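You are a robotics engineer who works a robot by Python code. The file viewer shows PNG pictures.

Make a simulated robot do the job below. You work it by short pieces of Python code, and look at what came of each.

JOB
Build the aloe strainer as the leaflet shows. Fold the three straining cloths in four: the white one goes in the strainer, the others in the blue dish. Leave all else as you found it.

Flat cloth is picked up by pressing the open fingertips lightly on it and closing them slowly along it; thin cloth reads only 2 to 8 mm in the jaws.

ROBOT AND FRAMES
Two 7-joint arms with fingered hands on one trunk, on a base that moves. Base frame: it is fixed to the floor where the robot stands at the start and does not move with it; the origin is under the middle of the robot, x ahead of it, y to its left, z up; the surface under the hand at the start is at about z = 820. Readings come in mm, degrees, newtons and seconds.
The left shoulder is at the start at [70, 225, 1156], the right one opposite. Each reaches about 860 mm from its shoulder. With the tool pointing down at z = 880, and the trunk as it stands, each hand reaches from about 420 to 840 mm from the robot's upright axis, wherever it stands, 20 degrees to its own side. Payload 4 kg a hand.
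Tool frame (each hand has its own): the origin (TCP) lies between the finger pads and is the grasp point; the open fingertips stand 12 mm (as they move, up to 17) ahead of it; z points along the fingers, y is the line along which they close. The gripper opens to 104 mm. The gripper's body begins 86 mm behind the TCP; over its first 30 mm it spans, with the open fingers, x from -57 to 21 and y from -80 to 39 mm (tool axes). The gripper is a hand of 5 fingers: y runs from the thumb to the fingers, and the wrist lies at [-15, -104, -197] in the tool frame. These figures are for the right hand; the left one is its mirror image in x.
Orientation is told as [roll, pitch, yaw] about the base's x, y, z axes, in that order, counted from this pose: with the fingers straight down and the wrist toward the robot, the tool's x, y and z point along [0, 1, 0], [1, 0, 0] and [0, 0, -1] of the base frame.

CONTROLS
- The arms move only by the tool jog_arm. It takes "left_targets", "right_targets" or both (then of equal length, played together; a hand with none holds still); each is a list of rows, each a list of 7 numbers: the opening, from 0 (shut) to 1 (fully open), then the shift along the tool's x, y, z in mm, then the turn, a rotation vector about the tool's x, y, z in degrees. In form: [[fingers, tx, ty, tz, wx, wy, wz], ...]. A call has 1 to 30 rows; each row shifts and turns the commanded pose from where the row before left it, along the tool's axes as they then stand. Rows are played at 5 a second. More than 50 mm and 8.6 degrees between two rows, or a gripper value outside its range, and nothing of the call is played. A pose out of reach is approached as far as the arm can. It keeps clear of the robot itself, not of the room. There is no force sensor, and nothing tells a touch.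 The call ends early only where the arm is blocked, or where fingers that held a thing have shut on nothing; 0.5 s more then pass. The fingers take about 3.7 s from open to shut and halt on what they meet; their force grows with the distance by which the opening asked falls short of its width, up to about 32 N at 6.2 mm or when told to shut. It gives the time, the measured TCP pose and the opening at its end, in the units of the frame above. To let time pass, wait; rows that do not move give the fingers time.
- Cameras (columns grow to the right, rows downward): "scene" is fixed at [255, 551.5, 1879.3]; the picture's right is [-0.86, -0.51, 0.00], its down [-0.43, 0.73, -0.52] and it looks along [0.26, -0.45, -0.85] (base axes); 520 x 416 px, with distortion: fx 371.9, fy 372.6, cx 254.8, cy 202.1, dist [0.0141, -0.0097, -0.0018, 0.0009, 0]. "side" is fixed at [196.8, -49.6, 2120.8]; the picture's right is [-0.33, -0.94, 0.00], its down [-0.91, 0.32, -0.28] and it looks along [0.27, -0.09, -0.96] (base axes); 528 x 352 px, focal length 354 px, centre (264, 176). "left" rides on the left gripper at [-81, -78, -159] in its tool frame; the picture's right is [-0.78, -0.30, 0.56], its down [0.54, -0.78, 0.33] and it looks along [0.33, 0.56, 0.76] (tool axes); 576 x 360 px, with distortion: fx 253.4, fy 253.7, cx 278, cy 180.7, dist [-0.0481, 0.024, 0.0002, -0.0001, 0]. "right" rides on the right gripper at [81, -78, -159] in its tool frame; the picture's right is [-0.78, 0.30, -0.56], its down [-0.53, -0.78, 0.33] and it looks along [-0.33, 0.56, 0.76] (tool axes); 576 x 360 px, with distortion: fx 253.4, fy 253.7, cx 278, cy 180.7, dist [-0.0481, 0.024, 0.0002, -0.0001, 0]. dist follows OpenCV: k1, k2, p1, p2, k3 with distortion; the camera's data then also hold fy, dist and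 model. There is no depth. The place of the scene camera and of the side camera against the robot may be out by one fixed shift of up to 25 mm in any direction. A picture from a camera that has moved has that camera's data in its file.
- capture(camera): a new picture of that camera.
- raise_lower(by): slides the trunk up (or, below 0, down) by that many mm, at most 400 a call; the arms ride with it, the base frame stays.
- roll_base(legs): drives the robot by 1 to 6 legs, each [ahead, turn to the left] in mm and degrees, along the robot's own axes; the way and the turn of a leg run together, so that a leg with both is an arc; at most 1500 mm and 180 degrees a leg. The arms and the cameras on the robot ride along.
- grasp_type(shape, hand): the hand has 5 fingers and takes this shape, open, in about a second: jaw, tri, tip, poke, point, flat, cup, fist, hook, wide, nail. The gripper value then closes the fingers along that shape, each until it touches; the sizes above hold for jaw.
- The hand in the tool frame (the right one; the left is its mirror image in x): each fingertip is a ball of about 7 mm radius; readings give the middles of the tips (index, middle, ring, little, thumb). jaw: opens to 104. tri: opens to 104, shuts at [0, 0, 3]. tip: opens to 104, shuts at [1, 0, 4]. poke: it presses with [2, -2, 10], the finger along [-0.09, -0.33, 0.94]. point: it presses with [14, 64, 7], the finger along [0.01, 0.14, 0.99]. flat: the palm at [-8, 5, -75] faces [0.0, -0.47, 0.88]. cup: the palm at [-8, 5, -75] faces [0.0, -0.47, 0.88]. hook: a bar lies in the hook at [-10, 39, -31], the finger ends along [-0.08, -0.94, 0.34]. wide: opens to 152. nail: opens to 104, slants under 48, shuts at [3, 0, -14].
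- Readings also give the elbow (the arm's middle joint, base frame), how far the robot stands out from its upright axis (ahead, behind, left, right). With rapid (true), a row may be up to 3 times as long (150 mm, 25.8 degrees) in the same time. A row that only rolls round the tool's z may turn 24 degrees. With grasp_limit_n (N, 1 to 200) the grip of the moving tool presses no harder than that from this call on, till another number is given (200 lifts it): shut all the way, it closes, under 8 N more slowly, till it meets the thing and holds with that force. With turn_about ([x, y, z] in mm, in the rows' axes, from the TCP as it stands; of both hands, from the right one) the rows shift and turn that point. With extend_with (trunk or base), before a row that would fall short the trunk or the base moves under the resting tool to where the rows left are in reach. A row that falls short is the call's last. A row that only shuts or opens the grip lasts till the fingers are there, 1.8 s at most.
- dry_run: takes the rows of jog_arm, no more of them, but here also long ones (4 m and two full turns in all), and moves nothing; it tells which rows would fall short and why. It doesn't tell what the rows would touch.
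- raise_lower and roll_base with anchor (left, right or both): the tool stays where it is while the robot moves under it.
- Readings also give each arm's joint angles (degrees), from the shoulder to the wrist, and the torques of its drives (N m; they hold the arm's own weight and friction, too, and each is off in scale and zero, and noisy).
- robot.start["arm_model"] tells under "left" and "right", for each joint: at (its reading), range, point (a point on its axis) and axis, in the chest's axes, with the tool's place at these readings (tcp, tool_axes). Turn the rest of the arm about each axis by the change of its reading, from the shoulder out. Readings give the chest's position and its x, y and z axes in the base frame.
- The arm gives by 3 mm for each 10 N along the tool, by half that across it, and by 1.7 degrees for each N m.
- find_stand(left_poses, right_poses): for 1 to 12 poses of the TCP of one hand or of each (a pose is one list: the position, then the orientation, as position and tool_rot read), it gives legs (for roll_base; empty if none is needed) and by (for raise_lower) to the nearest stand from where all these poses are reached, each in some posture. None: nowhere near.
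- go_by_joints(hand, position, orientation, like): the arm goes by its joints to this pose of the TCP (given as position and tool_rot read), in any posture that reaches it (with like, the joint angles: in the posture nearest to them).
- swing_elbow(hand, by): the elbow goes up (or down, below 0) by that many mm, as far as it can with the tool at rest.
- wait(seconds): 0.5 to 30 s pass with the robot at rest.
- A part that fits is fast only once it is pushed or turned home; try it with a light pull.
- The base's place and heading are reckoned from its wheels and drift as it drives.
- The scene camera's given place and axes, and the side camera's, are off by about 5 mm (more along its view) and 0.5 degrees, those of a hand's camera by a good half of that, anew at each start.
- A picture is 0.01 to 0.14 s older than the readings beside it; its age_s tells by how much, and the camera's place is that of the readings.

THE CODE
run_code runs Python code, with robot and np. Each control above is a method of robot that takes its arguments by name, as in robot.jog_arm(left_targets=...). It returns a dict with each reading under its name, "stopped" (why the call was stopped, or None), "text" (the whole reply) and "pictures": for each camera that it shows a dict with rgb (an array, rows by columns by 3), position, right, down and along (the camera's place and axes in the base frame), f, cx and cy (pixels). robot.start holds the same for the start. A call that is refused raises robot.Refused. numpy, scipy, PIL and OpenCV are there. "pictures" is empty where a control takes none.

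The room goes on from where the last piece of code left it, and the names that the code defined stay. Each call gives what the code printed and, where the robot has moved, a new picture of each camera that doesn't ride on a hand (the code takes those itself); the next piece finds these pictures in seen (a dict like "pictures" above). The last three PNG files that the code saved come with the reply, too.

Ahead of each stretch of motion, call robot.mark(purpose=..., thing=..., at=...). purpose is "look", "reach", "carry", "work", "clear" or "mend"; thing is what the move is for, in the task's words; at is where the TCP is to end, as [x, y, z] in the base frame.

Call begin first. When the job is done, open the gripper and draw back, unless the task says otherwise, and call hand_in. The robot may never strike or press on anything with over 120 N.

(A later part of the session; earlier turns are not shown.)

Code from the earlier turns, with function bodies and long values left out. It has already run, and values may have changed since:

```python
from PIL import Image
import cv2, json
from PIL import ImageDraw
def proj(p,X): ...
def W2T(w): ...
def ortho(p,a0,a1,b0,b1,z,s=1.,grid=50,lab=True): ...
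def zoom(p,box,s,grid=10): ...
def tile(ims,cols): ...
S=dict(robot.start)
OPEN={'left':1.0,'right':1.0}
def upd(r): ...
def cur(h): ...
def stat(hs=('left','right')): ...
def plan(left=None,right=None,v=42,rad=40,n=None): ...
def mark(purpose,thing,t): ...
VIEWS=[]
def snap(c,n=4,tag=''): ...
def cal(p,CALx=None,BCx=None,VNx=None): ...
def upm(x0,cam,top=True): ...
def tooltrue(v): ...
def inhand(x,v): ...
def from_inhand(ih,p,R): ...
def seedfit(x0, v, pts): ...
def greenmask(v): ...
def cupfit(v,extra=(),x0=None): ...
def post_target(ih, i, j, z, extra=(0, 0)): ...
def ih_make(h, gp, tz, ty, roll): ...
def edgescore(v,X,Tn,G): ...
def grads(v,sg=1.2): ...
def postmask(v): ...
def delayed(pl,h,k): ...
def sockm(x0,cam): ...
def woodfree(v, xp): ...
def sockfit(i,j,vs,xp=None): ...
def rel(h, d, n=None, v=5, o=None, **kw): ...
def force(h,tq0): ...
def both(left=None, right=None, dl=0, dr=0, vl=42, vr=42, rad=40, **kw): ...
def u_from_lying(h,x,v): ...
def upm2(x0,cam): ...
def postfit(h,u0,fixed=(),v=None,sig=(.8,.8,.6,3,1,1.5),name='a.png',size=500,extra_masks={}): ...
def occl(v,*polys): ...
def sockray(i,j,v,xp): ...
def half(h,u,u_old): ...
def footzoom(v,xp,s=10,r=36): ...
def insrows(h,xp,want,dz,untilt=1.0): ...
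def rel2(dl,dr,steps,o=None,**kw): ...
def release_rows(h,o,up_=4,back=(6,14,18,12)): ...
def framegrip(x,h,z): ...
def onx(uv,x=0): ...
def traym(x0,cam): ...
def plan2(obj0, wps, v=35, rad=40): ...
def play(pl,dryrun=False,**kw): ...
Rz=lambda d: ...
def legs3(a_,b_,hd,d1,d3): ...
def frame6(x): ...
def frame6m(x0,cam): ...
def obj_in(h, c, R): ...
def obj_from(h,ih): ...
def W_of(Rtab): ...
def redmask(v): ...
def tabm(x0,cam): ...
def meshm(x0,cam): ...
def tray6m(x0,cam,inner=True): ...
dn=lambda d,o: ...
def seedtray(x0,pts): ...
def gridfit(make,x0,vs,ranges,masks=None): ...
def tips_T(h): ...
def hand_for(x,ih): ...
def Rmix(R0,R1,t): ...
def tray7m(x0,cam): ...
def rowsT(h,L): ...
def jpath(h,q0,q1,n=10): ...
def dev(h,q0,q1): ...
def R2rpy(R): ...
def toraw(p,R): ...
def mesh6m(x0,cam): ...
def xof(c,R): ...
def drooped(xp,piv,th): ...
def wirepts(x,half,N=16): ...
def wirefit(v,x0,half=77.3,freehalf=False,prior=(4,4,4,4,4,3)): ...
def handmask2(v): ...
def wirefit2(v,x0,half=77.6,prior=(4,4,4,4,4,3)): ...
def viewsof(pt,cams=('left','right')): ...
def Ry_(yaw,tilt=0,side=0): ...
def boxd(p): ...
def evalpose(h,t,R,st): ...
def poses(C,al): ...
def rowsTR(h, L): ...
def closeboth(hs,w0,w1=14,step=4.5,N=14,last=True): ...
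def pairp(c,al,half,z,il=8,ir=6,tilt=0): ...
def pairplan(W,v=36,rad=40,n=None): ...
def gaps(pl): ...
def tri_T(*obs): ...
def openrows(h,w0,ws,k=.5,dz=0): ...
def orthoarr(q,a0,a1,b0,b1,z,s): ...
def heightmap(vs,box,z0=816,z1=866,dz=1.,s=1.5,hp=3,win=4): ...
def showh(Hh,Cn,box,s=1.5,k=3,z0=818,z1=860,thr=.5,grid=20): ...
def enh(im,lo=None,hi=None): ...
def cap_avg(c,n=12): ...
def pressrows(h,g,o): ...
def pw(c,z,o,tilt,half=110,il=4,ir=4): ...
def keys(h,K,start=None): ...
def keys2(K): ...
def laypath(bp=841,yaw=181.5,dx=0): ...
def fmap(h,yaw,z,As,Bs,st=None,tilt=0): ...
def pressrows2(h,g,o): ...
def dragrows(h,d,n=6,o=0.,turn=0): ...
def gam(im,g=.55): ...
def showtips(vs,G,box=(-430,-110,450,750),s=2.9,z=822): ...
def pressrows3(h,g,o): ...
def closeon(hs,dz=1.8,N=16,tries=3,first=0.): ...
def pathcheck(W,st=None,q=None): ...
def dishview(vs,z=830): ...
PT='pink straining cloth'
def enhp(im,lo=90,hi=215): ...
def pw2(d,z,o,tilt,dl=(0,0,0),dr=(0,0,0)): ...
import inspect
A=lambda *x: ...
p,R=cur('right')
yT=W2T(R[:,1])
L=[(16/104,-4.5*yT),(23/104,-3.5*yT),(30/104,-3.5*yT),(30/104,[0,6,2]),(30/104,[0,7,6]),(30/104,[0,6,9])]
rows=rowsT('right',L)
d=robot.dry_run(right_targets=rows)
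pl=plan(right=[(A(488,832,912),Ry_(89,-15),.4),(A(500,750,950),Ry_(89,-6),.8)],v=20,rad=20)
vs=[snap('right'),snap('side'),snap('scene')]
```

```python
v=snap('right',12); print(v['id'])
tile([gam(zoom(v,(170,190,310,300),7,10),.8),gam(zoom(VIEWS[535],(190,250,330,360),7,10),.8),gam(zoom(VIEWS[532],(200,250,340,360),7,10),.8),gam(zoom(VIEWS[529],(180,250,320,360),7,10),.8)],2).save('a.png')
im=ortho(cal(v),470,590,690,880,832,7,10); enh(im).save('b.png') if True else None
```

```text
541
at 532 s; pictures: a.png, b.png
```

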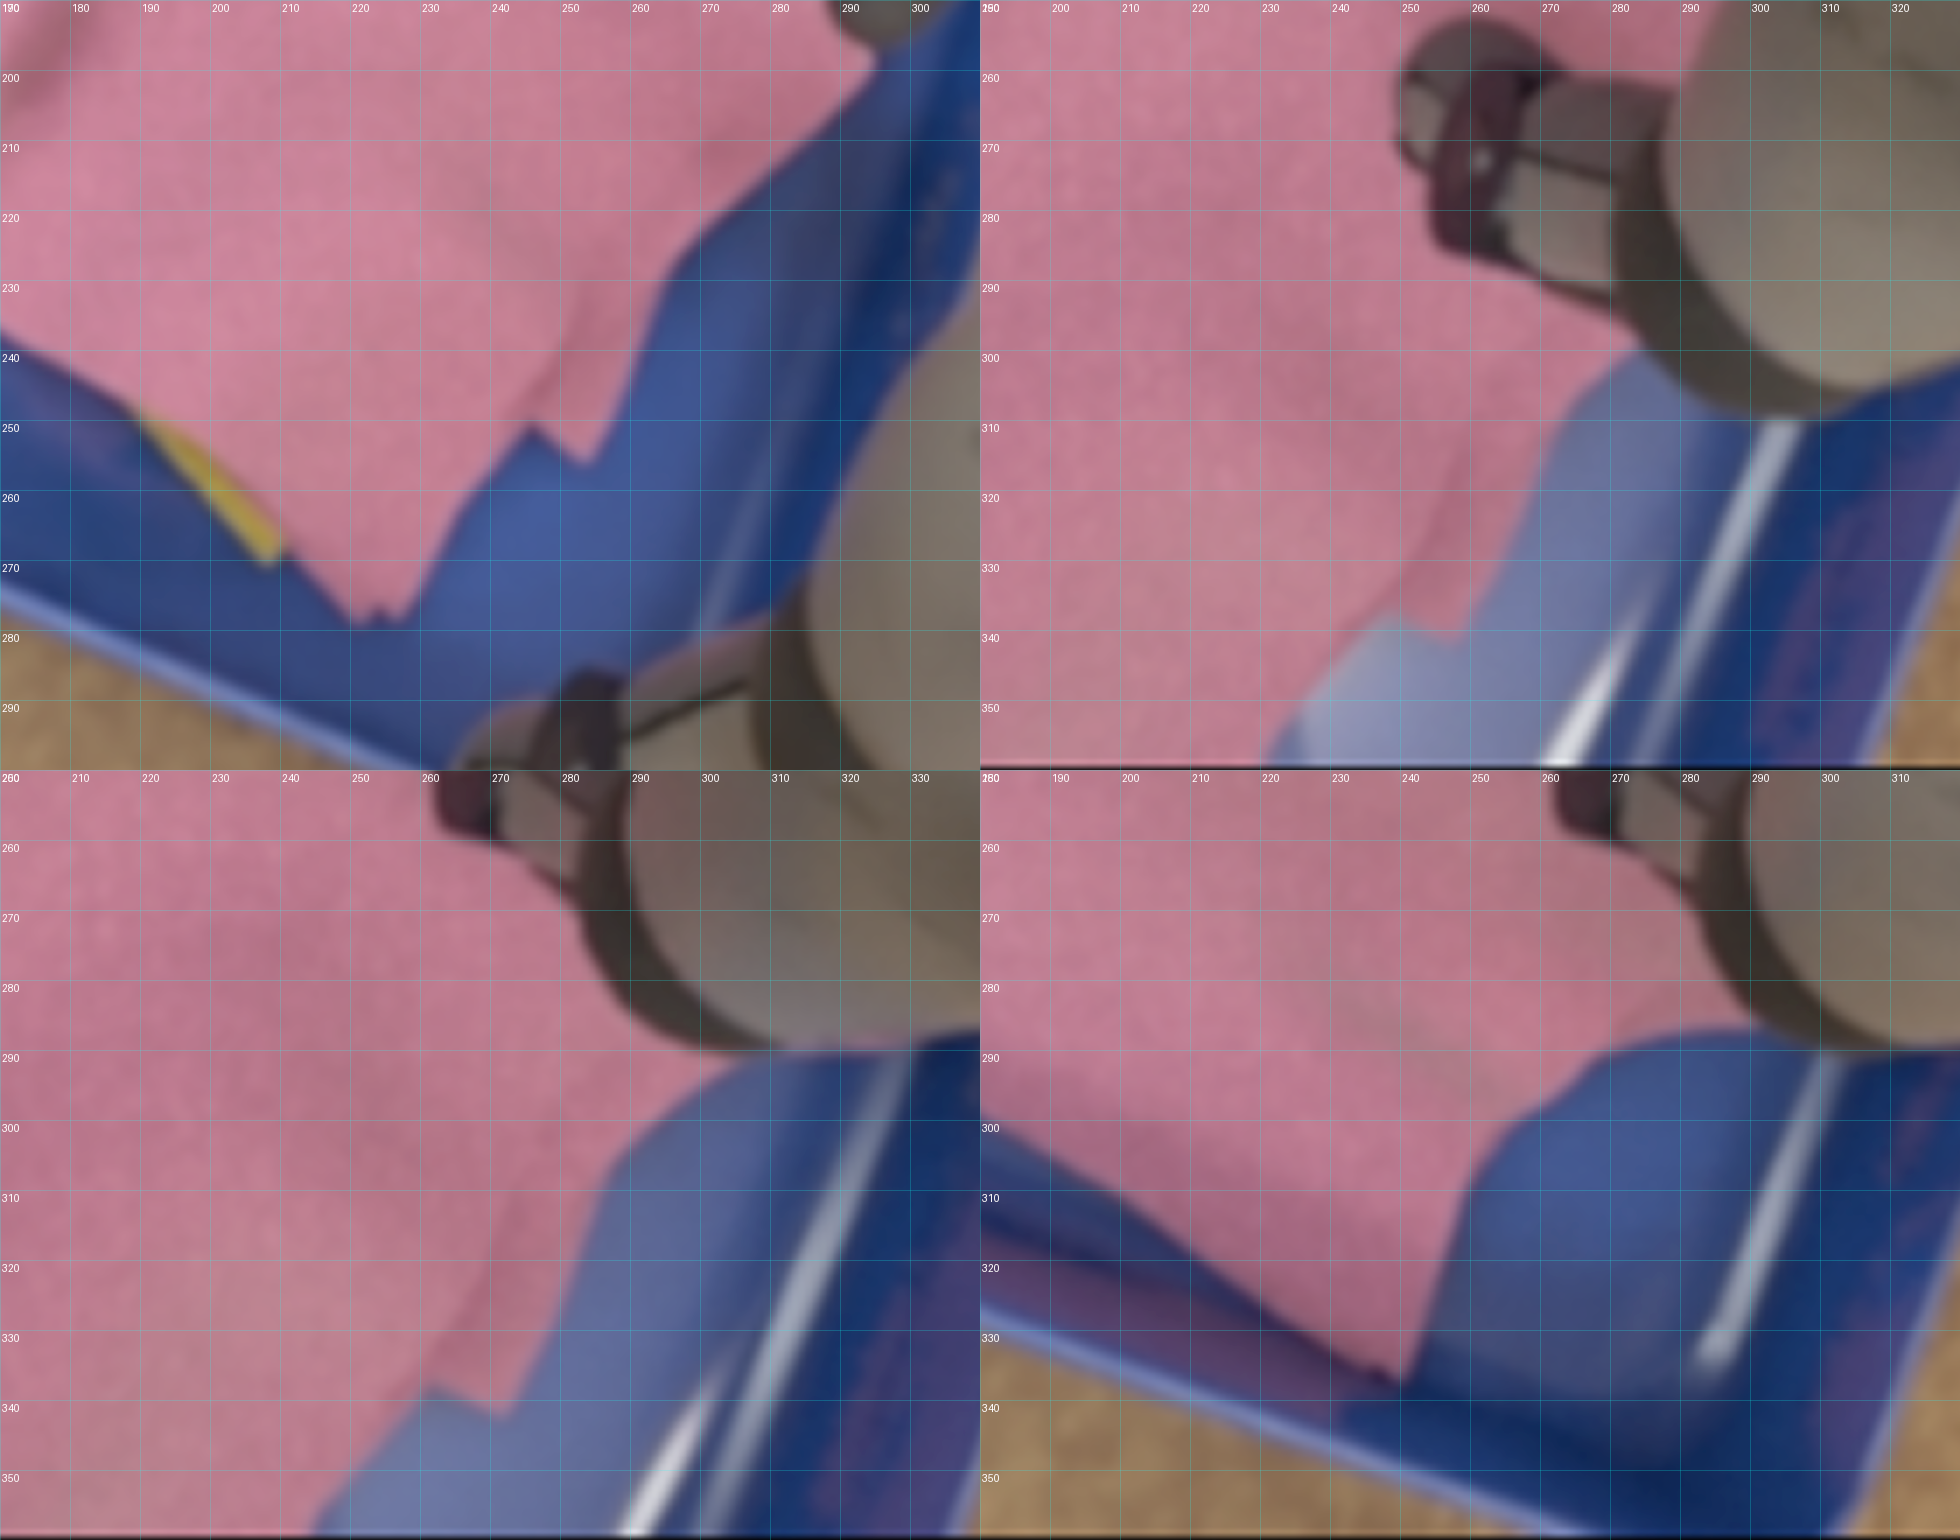

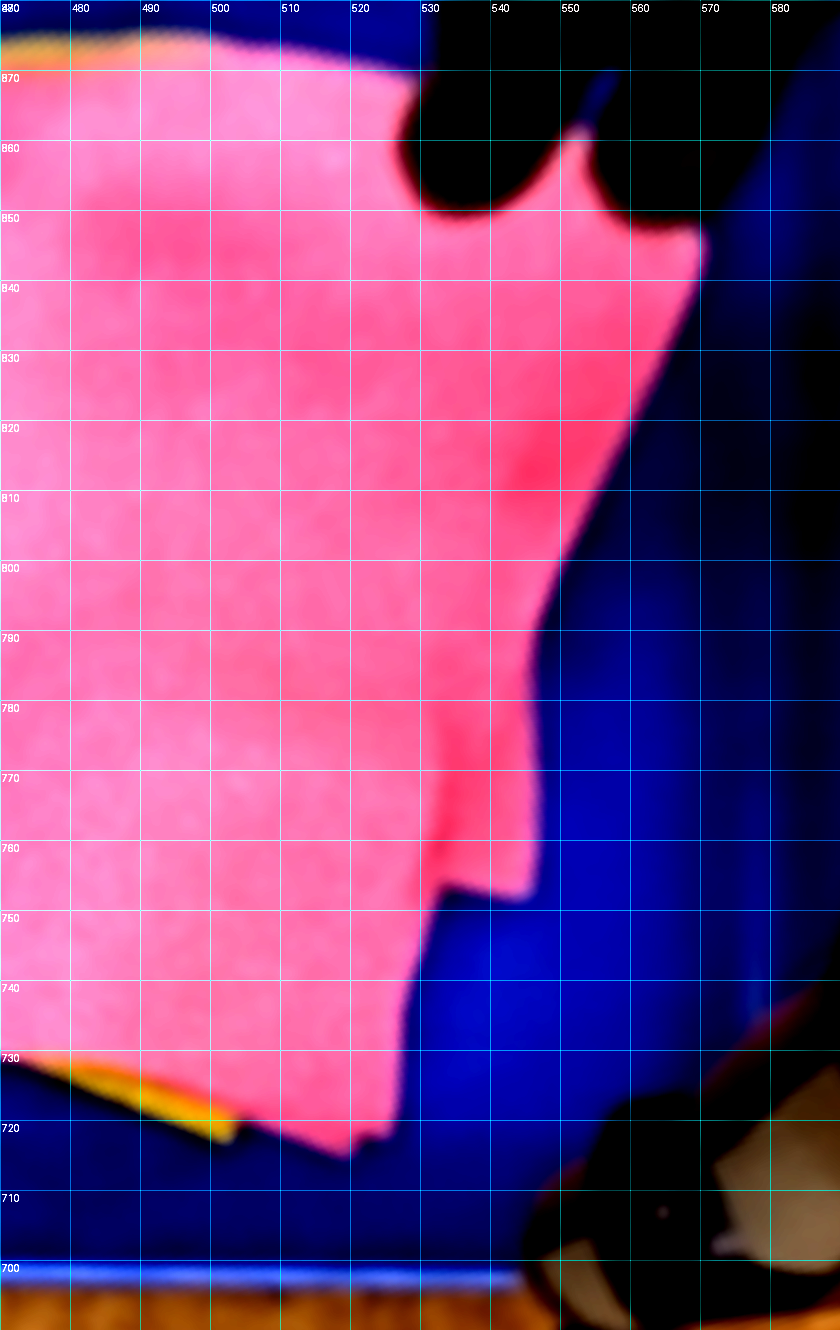

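```python
TLc=tri_T((541,(254,256.5)),(535,(247.5,343)),(532,(272.5,343))); print(TLc)
print(tri_T((541,(221,279.5)),(539,(345+(1440-960)/8.5,75+580/8.5))))
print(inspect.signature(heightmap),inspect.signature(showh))
# the finished ones, for comparison
ids=[v['id'] for v in VIEWS if v['cam']=='right']; 
for i in ids[-75:]:
    v=VIEWS[i]; print(i,np.round(W2T(v['tool'][0])).astype(int).tolist(),end='; ')
```

```text
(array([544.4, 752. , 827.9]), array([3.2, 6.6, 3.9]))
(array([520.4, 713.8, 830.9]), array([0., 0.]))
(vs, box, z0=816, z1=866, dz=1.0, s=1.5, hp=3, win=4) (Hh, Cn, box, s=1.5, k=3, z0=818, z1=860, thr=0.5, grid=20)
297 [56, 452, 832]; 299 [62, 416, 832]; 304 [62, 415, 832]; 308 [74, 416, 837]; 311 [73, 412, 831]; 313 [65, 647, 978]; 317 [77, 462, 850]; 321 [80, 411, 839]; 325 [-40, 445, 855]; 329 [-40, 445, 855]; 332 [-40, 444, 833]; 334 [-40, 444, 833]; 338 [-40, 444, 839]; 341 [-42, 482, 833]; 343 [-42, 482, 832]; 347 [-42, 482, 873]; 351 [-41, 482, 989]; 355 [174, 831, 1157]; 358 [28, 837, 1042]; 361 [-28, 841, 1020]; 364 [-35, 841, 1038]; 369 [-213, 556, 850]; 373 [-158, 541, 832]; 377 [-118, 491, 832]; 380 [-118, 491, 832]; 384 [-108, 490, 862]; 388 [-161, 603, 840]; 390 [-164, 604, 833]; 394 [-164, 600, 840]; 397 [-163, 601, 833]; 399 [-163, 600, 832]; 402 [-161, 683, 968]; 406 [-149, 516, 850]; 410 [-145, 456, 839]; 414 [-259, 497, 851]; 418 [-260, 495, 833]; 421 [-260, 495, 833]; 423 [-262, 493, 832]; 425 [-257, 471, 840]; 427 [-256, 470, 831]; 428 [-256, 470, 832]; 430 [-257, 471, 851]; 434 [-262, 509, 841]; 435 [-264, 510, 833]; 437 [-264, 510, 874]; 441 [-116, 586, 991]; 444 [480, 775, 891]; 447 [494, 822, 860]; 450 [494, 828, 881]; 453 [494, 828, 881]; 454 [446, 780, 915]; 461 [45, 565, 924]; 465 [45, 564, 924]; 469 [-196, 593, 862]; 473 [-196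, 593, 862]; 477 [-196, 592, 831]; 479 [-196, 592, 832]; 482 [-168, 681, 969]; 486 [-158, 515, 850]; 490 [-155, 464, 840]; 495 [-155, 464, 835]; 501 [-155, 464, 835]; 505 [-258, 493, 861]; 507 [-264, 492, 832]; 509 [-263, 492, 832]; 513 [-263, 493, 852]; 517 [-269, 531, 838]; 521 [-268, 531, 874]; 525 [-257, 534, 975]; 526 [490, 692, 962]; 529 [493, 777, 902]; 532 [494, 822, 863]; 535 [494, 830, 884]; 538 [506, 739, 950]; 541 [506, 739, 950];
at 532 s; pictures: none, as the robot has not moved
```

```python
tile([enh(ortho(cal(VIEWS[454]),390,590,700,900,832,4,20)),gam(ortho(cal(VIEWS[454]),390,590,700,900,832,4,20),.8),ortho(cal(VIEWS[364]),-90,110,750,950,990,4,20),zoom(VIEWS[539],(235,55,305,125),11,0)],2).save('a.png')
```

```text
at 532 s; pictures: a.png
```

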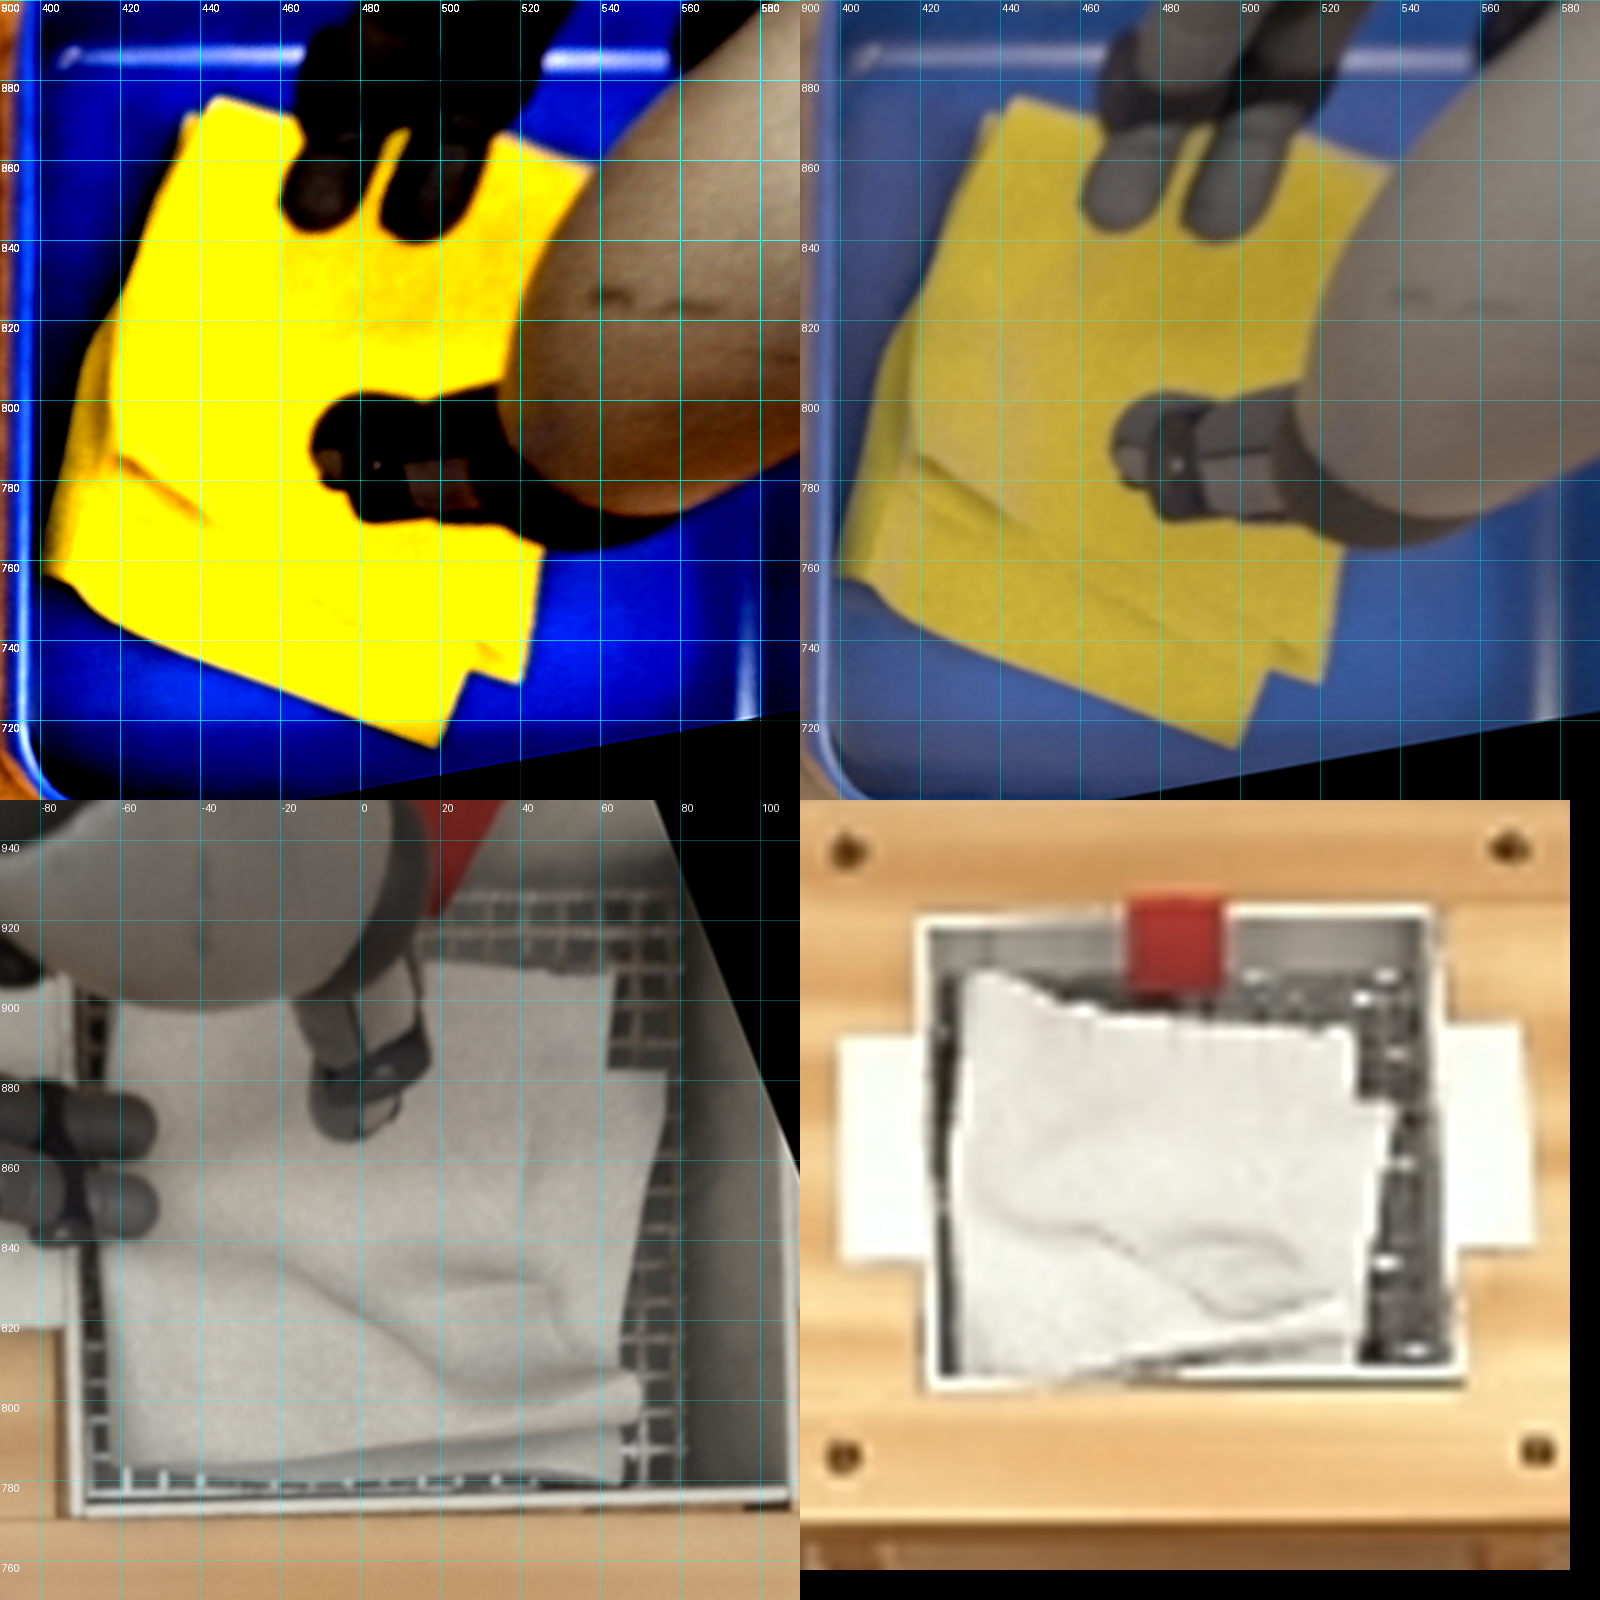

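```python
v=VIEWS[535]; print(v['tips'],v['width']); print(VIEWS[541]['tips'])
p_,R_=v['tool']
def toolplane(v,x=0,box=(-80,80,-100,20),s=6):
    p_,R_=v['tool']; y0,y1,z0,z1=box
    yy,zz=np.meshgrid(y0+(np.arange(int((y1-y0)*s))+.5)/s,z0+(np.arange(int((z1-z0)*s))+.5)/s)
    X=p_+np.stack([np.full_like(yy,x),yy,zz],-1)@R_.T
    uv=proj(v,X).astype(np.float32)
    im=Image.fromarray(cv2.remap(v['rgb'],uv[...,0],uv[...,1],cv2.INTER_CUBIC)); d=ImageDraw.Draw(im,'RGBA')
    for y in range(y0,y1+1,10): d.line([((y-y0)*s,0),((y-y0)*s,im.size[1])],fill=(0,255,255,70)); d.text(((y-y0)*s+2,2),str(y))
    for z in range(z0,z1+1,10): d.line([(0,(z-z0)*s),(im.size[0],(z-z0)*s)],fill=(0,255,255,70)); d.text((2,(z-z0)*s+2),str(z))
    return im
tile([gam(toolplane(VIEWS[535]),.7),gam(toolplane(VIEWS[517]),.6)],2).save('a.png')
# near rim and wall
tile([ortho(cal(VIEWS[541]),480,620,670,800,862,6,10),ortho(cal(VIEWS[541]),480,620,670,800,828,6,10)],2).save('b.png')
```

```text
[[  8.2  22.5   3.8]
 [ -8.9  22.6   4.3]
 [-25.5  -7.5 -55.3]
 [-36.   -7.9 -61.7]
 [  0.1 -23.1   1.6]] 30.6
[[  8.8  48.9   3.6]
 [ -9.3  47.2   4.1]
 [-25.5  -7.5 -55.3]
 [-36.   -7.9 -61.7]
 [  0.7 -48.9   4.1]]
at 532 s; pictures: a.png, b.png
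```

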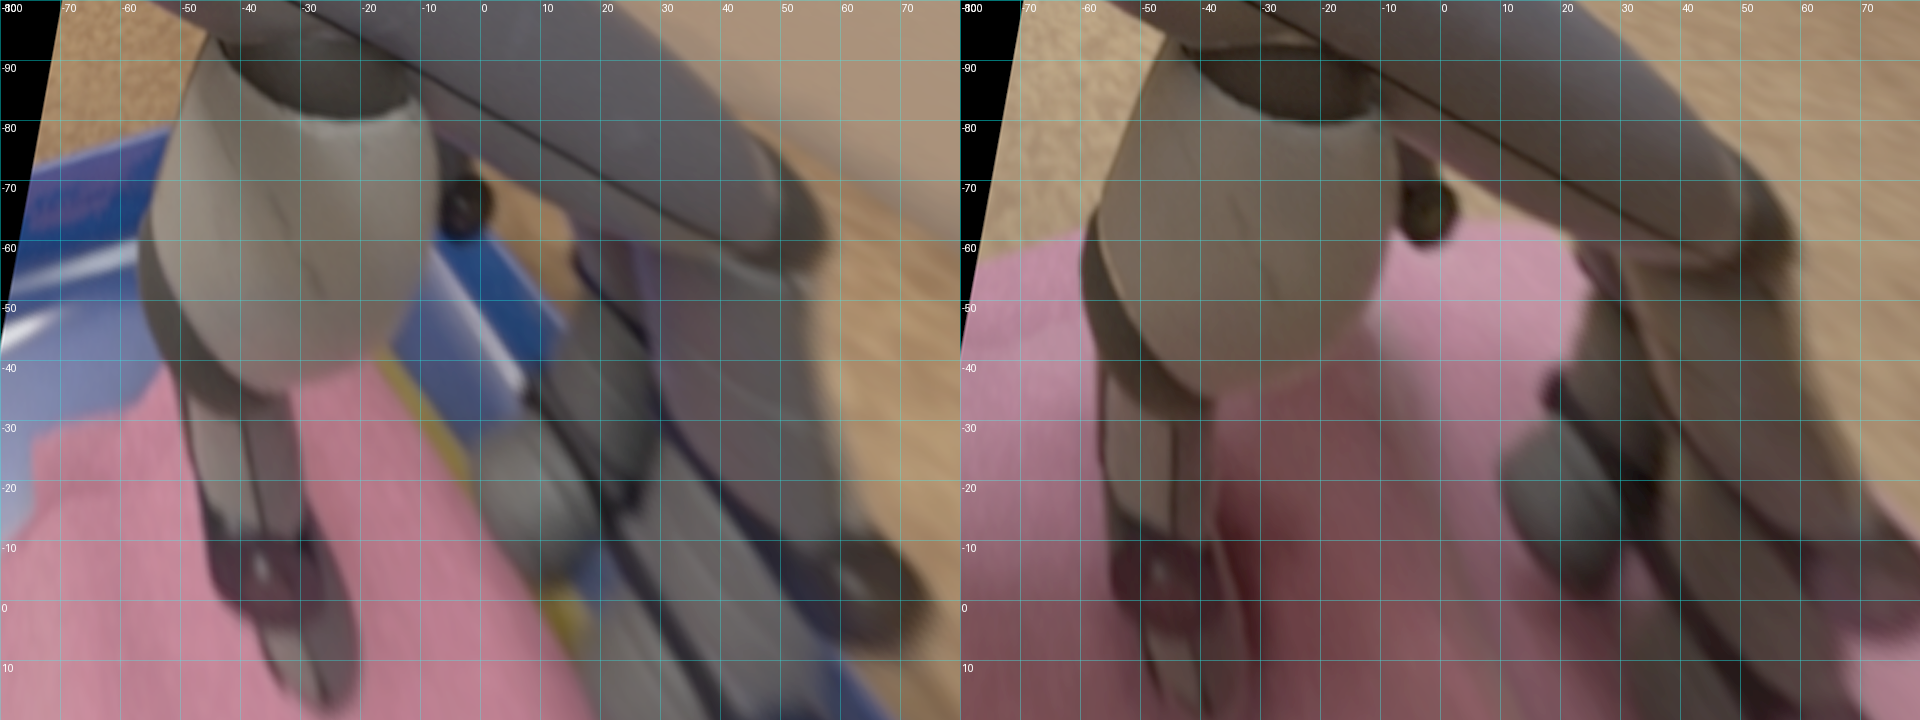

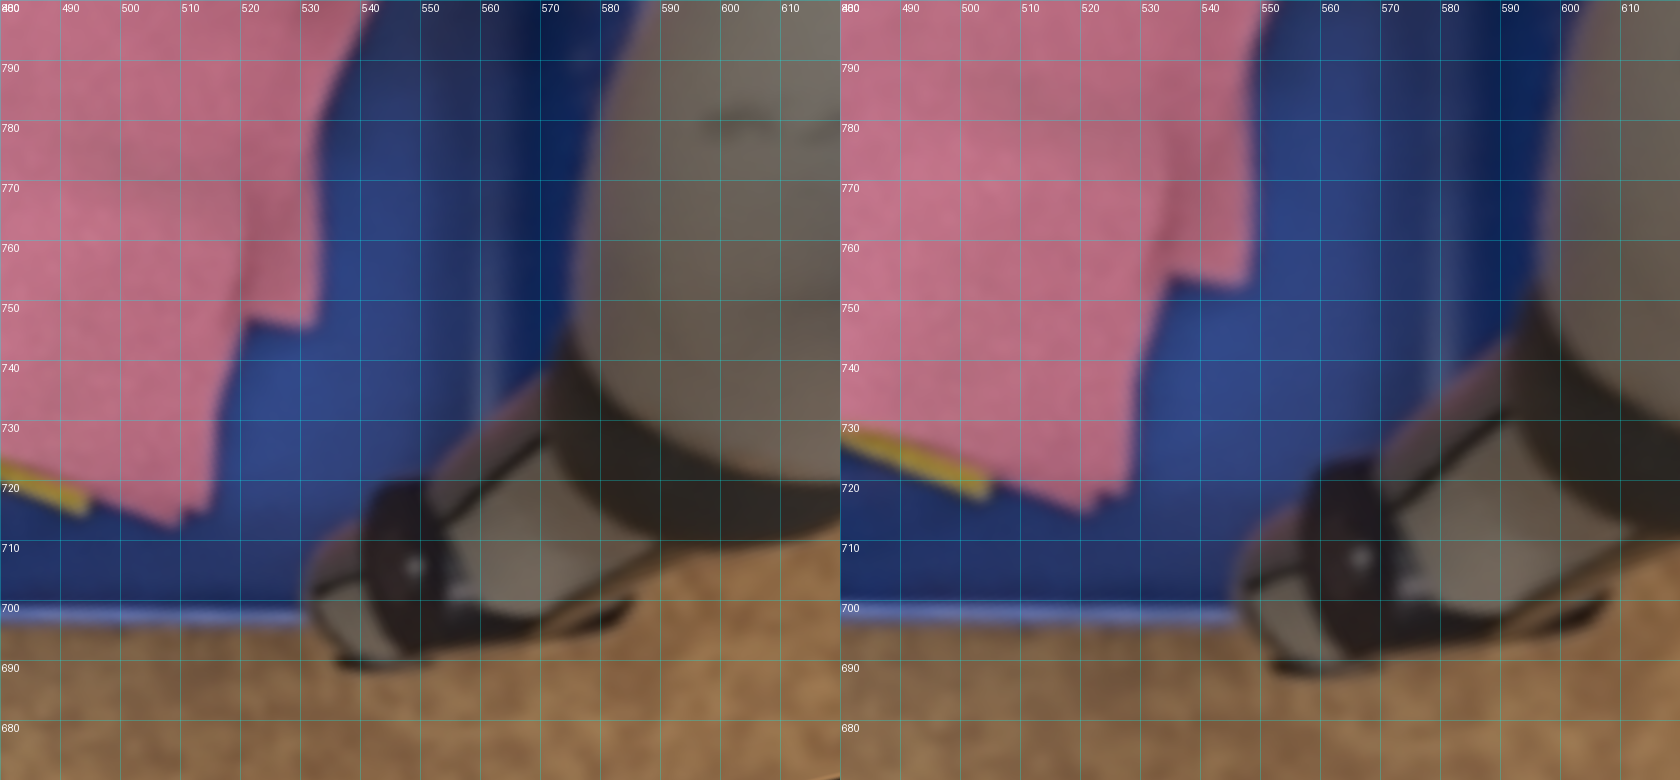

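```python
for v in VIEWS[280:]:
    if v['cam']=='right':
        t=v['tips']; print(v['id'],'w',v['width'],'z',round(v['tool'][0][2],1),'idx',t[0].tolist(),'mid',t[1].tolist(),'thumb',t[4].tolist())
vs=[VIEWS[i] for i in (532,535,541,539)]
try:
    box=(400,580,700,885)
    Hh,Cn=heightmap([cal(VIEWS[i]) for i in (535,541)],box,z0=818,z1=866)
    showh(Hh,Cn,box).save('a.png')
except Exception as e: print(e)
```

```text
280 w 0.0 z 892.1 idx [8.6, 0.6, 2.6] mid [-8.8, -0.1, 3.8] thumb [-0.9, -11.0, 3.9]
282 w 0.0 z 894.0 idx [8.6, 0.6, 2.6] mid [-8.8, -0.1, 3.8] thumb [-0.9, -11.0, 3.9]
286 w 0.0 z 864.1 idx [8.6, 0.6, 2.6] mid [-8.8, -0.1, 3.8] thumb [-0.9, -11.0, 3.9]
290 w 0.0 z 873.4 idx [8.6, 0.6, 2.6] mid [-9.2, 0.8, 4.5] thumb [-1.2, -10.3, 3.5]
294 w 46.1 z 906.9 idx [9.0, 29.9, 4.2] mid [-8.0, 29.8, 4.3] thumb [-0.1, -30.5, 3.4]
297 w 20.9 z 832.5 idx [8.1, 17.0, 4.0] mid [-8.9, 17.9, 4.4] thumb [0.5, -14.6, 1.8]
299 w 92.9 z 832.0 idx [8.7, 54.0, 4.5] mid [-7.8, 55.5, 3.7] thumb [0.4, -55.1, 3.4]
304 w 92.2 z 832.0 idx [8.7, 54.0, 4.5] mid [-9.0, 54.5, 3.8] thumb [0.9, -52.9, 2.7]
308 w 40.7 z 836.6 idx [9.3, 27.1, 3.6] mid [-9.1, 27.0, 4.2] thumb [0.3, -27.9, 2.5]
311 w 18.4 z 830.9 idx [7.9, 14.3, 2.5] mid [-8.9, 14.8, 3.1] thumb [1.7, -8.9, 0.9]
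313 w 6.5 z 978.0 idx [8.4, 8.4, 3.1] mid [-9.2, 5.8, 2.3] thumb [1.1, -2.4, -0.1]
317 w 6.1 z 850.0 idx [8.4, 8.4, 3.1] mid [-9.2, 5.8, 2.3] thumb [1.1, -2.4, -0.1]
321 w 37.4 z 838.8 idx [9.3, 25.8, 4.3] mid [-9.2, 26.6, 3.4] thumb [0.0, -26.8, 3.0]
325 w 64.1 z 854.7 idx [8.4, 39.6, 4.2] mid [-7.1, 39.8, 3.5] thumb [-0.5, -39.9, 3.0]
329 w 64.1 z 854.7 idx [8.4, 39.6, 4.2] mid [-7.1, 39.8, 3.5] thumb [-0.5, -39.9, 3.0]
332 w 64.1 z 832.7 idx [8.4, 39.6, 4.2] mid [-7.1, 39.8, 3.5] thumb [0.0, -41.0, 2.5]
334 w 11.9 z 832.6 idx [7.6, 12.3, 3.2] mid [-8.6, 10.6, 2.3] thumb [0.9, -4.8, -0.4]
338 w 49.7 z 839.1 idx [8.6, 32.2, 3.9] mid [-8.2, 32.1, 3.9] thumb [0.5, -32.9, 2.2]
341 w 55.8 z 832.9 idx [9.4, 34.3, 4.2] mid [-7.8, 35.3, 4.2] thumb [-1.4, -35.9, 2.9]
343 w 10.4 z 831.7 idx [7.5, 11.2, 1.9] mid [-7.5, 10.1, 2.3] thumb [0.8, -4.1, 0.1]
347 w 7.9 z 873.0 idx [8.9, 9.6, 3.1] mid [-8.6, 8.9, 1.8] thumb [-0.4, -3.3, -0.7]
351 w 7.9 z 988.9 idx [8.9, 9.6, 3.1] mid [-8.6, 8.9, 1.8] thumb [-0.4, -3.3, -0.7]
355 w 7.9 z 1157.2 idx [8.9, 9.6, 3.1] mid [-8.6, 8.9, 1.8] thumb [-0.4, -3.3, -0.7]
358 w 7.9 z 1042.4 idx [8.9, 9.6, 3.1] mid [-8.6, 8.9, 1.8] thumb [-0.4, -3.3, -0.7]
361 w 7.9 z 1019.5 idx [8.9, 9.6, 3.1] mid [-8.6, 8.9, 1.8] thumb [-0.4, -3.3, -0.7]
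364 w 34.2 z 1037.5 idx [7.9, 23.9, 4.2] mid [-8.3, 23.8, 3.7] thumb [-0.6, -25.1, 2.4]
369 w 0.0 z 850.5 idx [9.3, 3.3, 4.5] mid [-9.0, 1.6, 2.6] thumb [-0.1, -3.9, 2.0]
373 w 0.0 z 832.4 idx [9.1, 3.0, 4.5] mid [-8.7, 0.6, 2.9] thumb [1.0, -2.0, 2.2]
377 w 0.0 z 831.8 idx [9.1, 3.0, 4.5] mid [-8.7, 0.6, 2.9] thumb [1.0, -2.0, 2.2]
380 w 0.0 z 831.8 idx [9.1, 3.0, 4.5] mid [-8.7, 0.6, 2.9] thumb [1.0, -2.0, 2.2]
384 w 18.4 z 862.5 idx [8.3, 17.1, 4.4] mid [-8.1, 17.8, 4.0] thumb [0.8, -18.3, 2.9]
388 w 40.0 z 839.9 idx [8.8, 27.9, 4.1] mid [-9.4, 28.0, 3.9] thumb [-0.2, -29.8, 2.8]
390 w 34.6 z 833.3 idx [8.7, 25.4, 4.2] mid [-8.5, 24.9, 3.1] thumb [-0.1, -25.9, 2.8]
394 w 71.3 z 840.5 idx [8.8, 42.2, 4.5] mid [-7.8, 42.0, 4.3] thumb [0.4, -42.4, 3.1]
397 w 55.1 z 833.1 idx [8.4, 32.7, 3.1] mid [-9.0, 32.4, 3.7] thumb [-0.1, -39.2, 2.6]
399 w 14.0 z 831.6 idx [8.5, 11.0, 3.4] mid [-8.8, 10.9, 2.3] thumb [1.9, -3.5, -0.6]
402 w 4.3 z 967.6 idx [9.1, 9.7, 3.6] mid [-10.1, 6.5, 2.8] thumb [1.7, -3.5, -0.3]
406 w 4.3 z 850.3 idx [9.1, 9.7, 3.6] mid [-8.7, 6.5, 2.9] thumb [1.7, -3.5, -0.3]
410 w 36.0 z 839.2 idx [9.3, 25.9, 3.3] mid [-8.1, 24.4, 4.2] thumb [-1.0, -25.6, 3.5]
414 w 70.6 z 851.3 idx [9.1, 41.5, 4.1] mid [-8.8, 41.7, 4.1] thumb [0.8, -43.0, 2.7]
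418 w 54.7 z 833.0 idx [9.3, 34.3, 3.7] mid [-9.2, 34.9, 4.4] thumb [0.4, -34.4, 2.9]
421 w 55.1 z 833.3 idx [9.3, 34.3, 3.7] mid [-9.2, 34.9, 4.4] thumb [0.4, -34.4, 2.9]
423 w 25.2 z 831.9 idx [7.5, 18.6, 2.7] mid [-8.4, 18.4, 3.0] thumb [-0.2, -14.1, 1.4]
425 w 70.2 z 840.3 idx [9.2, 43.1, 3.5] mid [-8.6, 42.9, 4.2] thumb [-0.2, -43.9, 3.0]
427 w 28.1 z 831.4 idx [8.5, 20.4, 2.6] mid [-9.2, 20.3, 3.5] thumb [0.8, -14.6, 1.0]
428 w 14.8 z 831.5 idx [8.6, 11.7, 3.2] mid [-9.4, 11.9, 2.0] thumb [-0.2, -5.0, -0.8]
430 w 8.3 z 850.9 idx [7.8, 10.7, 4.7] mid [-8.7, 10.5, 2.8] thumb [1.5, -5.2, 1.0]
434 w 53.6 z 841.1 idx [9.2, 33.7, 4.0] mid [-9.0, 34.2, 3.8] thumb [-0.7, -34.5, 3.6]
435 w 11.5 z 832.6 idx [8.5, 11.1, 3.2] mid [-8.2, 10.1, 2.1] thumb [1.0, -4.1, -0.1]
437 w 10.4 z 874.2 idx [8.5, 11.5, 3.6] mid [-9.6, 9.6, 2.7] thumb [1.0, -4.1, -0.1]
441 w 10.1 z 991.1 idx [8.5, 11.5, 3.6] mid [-7.7, 9.6, 3.2] thumb [1.0, -4.1, -0.1]
444 w 8.6 z 891.1 idx [7.9, 9.9, 3.5] mid [-7.7, 9.6, 3.2] thumb [1.0, -4.1, -0.1]
447 w 5.0 z 859.5 idx [8.9, 8.4, 3.6] mid [-8.8, 10.2, 3.6] thumb [0.7, -6.6, 0.9]
450 w 29.2 z 880.6 idx [9.5, 21.7, 3.7] mid [-9.0, 22.3, 4.3] thumb [0.0, -23.1, 2.6]
453 w 29.2 z 880.6 idx [9.5, 21.7, 3.7] mid [-9.0, 22.3, 4.3] thumb [0.0, -23.1, 2.6]
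454 w 27.0 z 914.6 idx [10.0, 19.9, 4.0] mid [-9.3, 19.5, 4.2] thumb [0.5, -21.5, 3.5]
461 w 0.0 z 923.5 idx [8.8, 4.3, 3.7] mid [-8.3, 4.3, 3.5] thumb [0.1, -4.6, 2.0]
465 w 0.0 z 924.0 idx [8.8, 4.3, 3.7] mid [-8.3, 4.3, 3.5] thumb [0.1, -4.6, 2.0]
469 w 64.8 z 861.5 idx [8.4, 40.3, 4.5] mid [-7.7, 39.4, 3.5] thumb [-0.3, -40.9, 3.3]
473 w 64.8 z 861.5 idx [8.4, 40.3, 4.5] mid [-7.7, 39.4, 3.5] thumb [-0.3, -40.9, 3.3]
477 w 21.2 z 831.2 idx [8.1, 16.7, 3.3] mid [-8.3, 14.4, 2.4] thumb [0.3, -10.9, 1.3]
479 w 12.2 z 831.5 idx [8.5, 10.0, 2.9] mid [-9.1, 9.7, 1.9] thumb [0.9, -4.0, 0.5]
482 w 6.5 z 969.4 idx [7.6, 10.5, 4.4] mid [-9.6, 9.1, 3.9] thumb [1.1, -5.4, 0.9]
486 w 6.5 z 849.9 idx [7.6, 10.5, 4.4] mid [-9.5, 8.1, 3.4] thumb [1.1, -5.4, 0.9]
490 w 36.4 z 839.5 idx [8.1, 26.3, 3.5] mid [-9.2, 24.6, 3.7] thumb [1.3, -25.4, 3.1]
495 w 36.7 z 835.2 idx [7.6, 26.2, 3.8] mid [-8.9, 26.4, 3.6] thumb [1.3, -25.4, 3.1]
501 w 36.7 z 835.2 idx [7.6, 26.2, 3.8] mid [-8.9, 26.4, 3.6] thumb [1.3, -25.4, 3.1]
505 w 72.0 z 861.4 idx [9.6, 42.4, 4.3] mid [-8.1, 41.9, 3.8] thumb [0.0, -43.2, 2.9]
507 w 72.0 z 832.4 idx [9.6, 42.4, 4.3] mid [-7.9, 41.9, 3.9] thumb [-0.3, -43.8, 2.6]
509 w 27.0 z 831.6 idx [7.6, 20.0, 2.4] mid [-8.5, 18.9, 2.1] thumb [1.0, -13.4, 1.3]
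513 w 11.2 z 851.7 idx [9.3, 12.1, 2.9] mid [-9.2, 10.8, 3.5] thumb [3.0, -3.6, 0.6]
517 w 54.4 z 838.5 idx [8.7, 34.0, 3.9] mid [-9.5, 33.1, 3.3] thumb [0.0, -35.7, 2.2]
521 w 7.9 z 874.1 idx [8.0, 10.2, 3.6] mid [-8.2, 9.3, 2.9] thumb [2.5, -4.7, 0.0]
525 w 6.8 z 975.2 idx [9.5, 8.6, 4.1] mid [-8.2, 9.3, 2.9] thumb [2.5, -5.0, 1.2]
526 w 6.8 z 962.4 idx [9.0, 9.7, 4.0] mid [-8.2, 9.3, 2.9] thumb [1.5, -4.8, 1.0]
529 w 6.8 z 901.5 idx [9.0, 9.7, 4.0] mid [-8.2, 9.3, 2.9] thumb [1.5, -4.8, 1.0]
532 w 6.8 z 862.8 idx [9.0, 9.7, 4.0] mid [-8.2, 9.3, 2.9] thumb [1.5, -4.8, 1.0]
535 w 30.6 z 884.2 idx [8.2, 22.5, 3.8] mid [-8.9, 22.6, 4.3] thumb [0.1, -23.1, 1.6]
538 w 85.0 z 949.5 idx [8.8, 48.9, 3.6] mid [-9.3, 47.2, 4.1] thumb [0.7, -48.9, 4.1]
541 w 85.0 z 949.5 idx [8.8, 48.9, 3.6] mid [-9.3, 47.2, 4.1] thumb [0.7, -48.9, 4.1]
at 532 s; pictures: a.png
```

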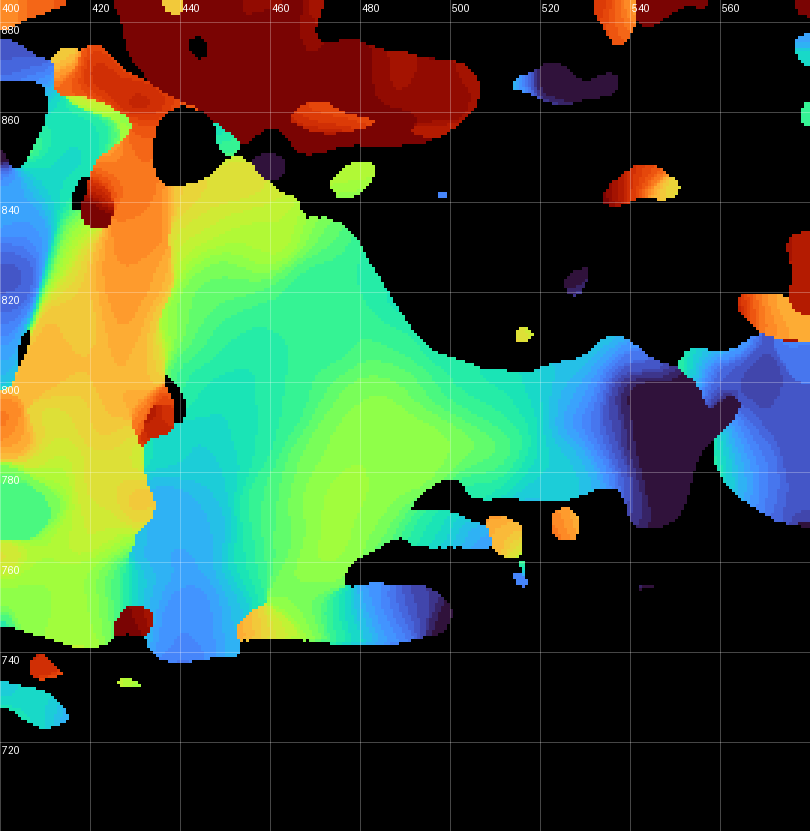

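```python
tile([gam(toolplane(VIEWS[535],9,(-20,90,-100,20)),.7),gam(toolplane(VIEWS[535],-9,(-20,90,-100,20)),.7)],2).save('a.png')
def twotip(I,Th,zb,side=-6,pitch=0):
    d=np.array(I,float)-Th; L=np.hypot(*d); y=np.sqrt(L*L-8.7**2); w=y-15.3
    yaw=np.degrees(np.arctan2(d[1],d[0])-np.arctan2(8.7,y)); R=Ry_(yaw,pitch,side)
    p=np.array([I[0],I[1],zb+7])-W2T(R@np.array([8.8,w/2+7.3,4.]))
    return p,R,w,yaw
for I,Th in (((542,774),(517,727)),((541,761),(522,736))):
    p,R,w,yaw=twotip(I,Th,824.5); print(p,w,yaw)
    for nm,t in (('idx',[8.8,w/2+7.3,4]),('mid',[-8.8,w/2+7.3,4]),('thumb',[0,-w/2-8,2.7]),('thumbIP',[0,-w/2-8-14,-25]),('midPIP',[-9,w/2+7.3+25,-25])):
        print('  ',nm,p+W2T(R@np.array(t)))
p1,R1,w1,_=twotip((542,774),(517,727),824.5); p2,R2,w2,_=twotip((541,761),(522,736),824.5)
pl=plan(right=[(p1+[0,0,50],R1,w1/104),(p1,R1,w1/104),(p2,R2,w2/104)],v=14,rad=5); play(pl,True)
```

```text
[532.9 748.4 836.4] 37.219615383207056 52.585053295324904
   idx [542.  774.  831.5]
   mid [555.9 763.4 833.3]
   thumb [516.9 727.1 833.7]
   thumbIP [506.1 717.7 861.3]
   midPIP [568.8 784.9 862.2]
[534.2 745.5 836.4] 14.871344020444301 36.680086641826115
   idx [541.  761.  831.5]
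   mid [551.5 747.  833.3]
   thumb [521.9 736.1 833.7]
   thumbIP [509.  730.  861.3]
   midPIP [569.8 764.2 862.2]
27 every row is in reach
right track: max err 0.0 min margin 52 q end [ 28  80 -61  73  45 -49  84] elbow end [ 442.  427. 1203.] min elbow z 1203
at 532 s; pictures: scene, side, a.png
```

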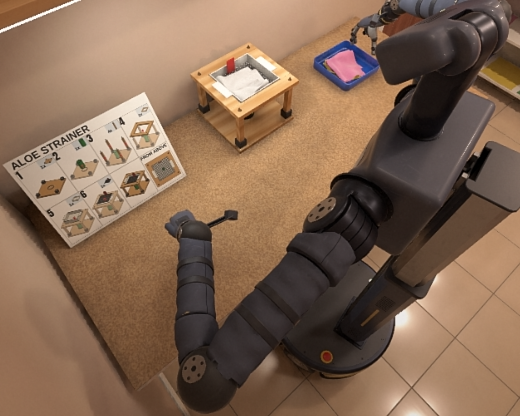

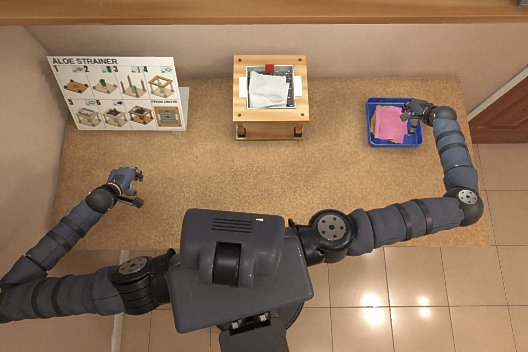

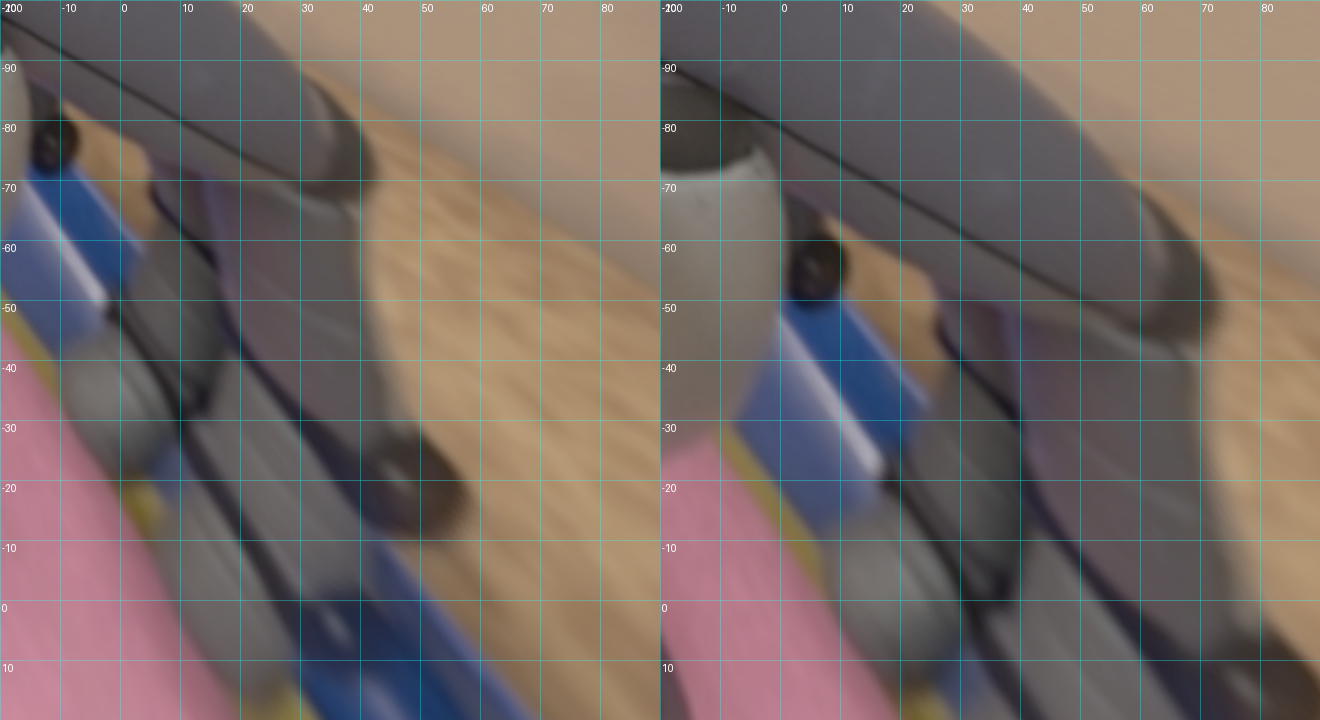

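```python
mark('mend',PT,p1+[0,0,12])
pl=plan(right=[(p1+[0,0,52],R1,w1/104),(p1+[0,0,12],R1,w1/104)],v=18,rad=15)
if play(pl,True): r=play(pl); print(r['stopped'])
tq0=np.array(S['right_joint torques'])
vs=[snap('right',8),snap('side'),snap('scene')]; print([v['id'] for v in vs]); print(S['right_fingertips'])
g=cur('right')[0]
tile([showtips(vs[:1],{'right':g},box=(470,590,690,810),s=7,z=z_) for z_ in (826,830)],1).save('a.png')
gam(zoom(vs[0],(160,120,360,340),5,0),.8).save('b.png')
```

```text
16 every row is in reach
right track: max err 0.0 min margin 52 q end [ 35  85 -72  75  48 -36  72] elbow end [ 450.  418. 1229.] min elbow z 1229
right at [532.9 749.2 848.3] off [-0.   0.8 -0.1] ang 0.3 w 37.8 q [62, 85, -101, 75, 48, -34, 75] elb [451.0, 416.0, 1237.0]
None
[542, 543, 544]
[[8.5, 24.9, 4.2], [-8.6, 25.4, 3.7], [-25.5, -7.5, -55.3], [-37.3, -8.6, -62.7], [0.0, -26.1, 2.7]]
at 535 s; pictures: scene, side, a.png, b.png
```

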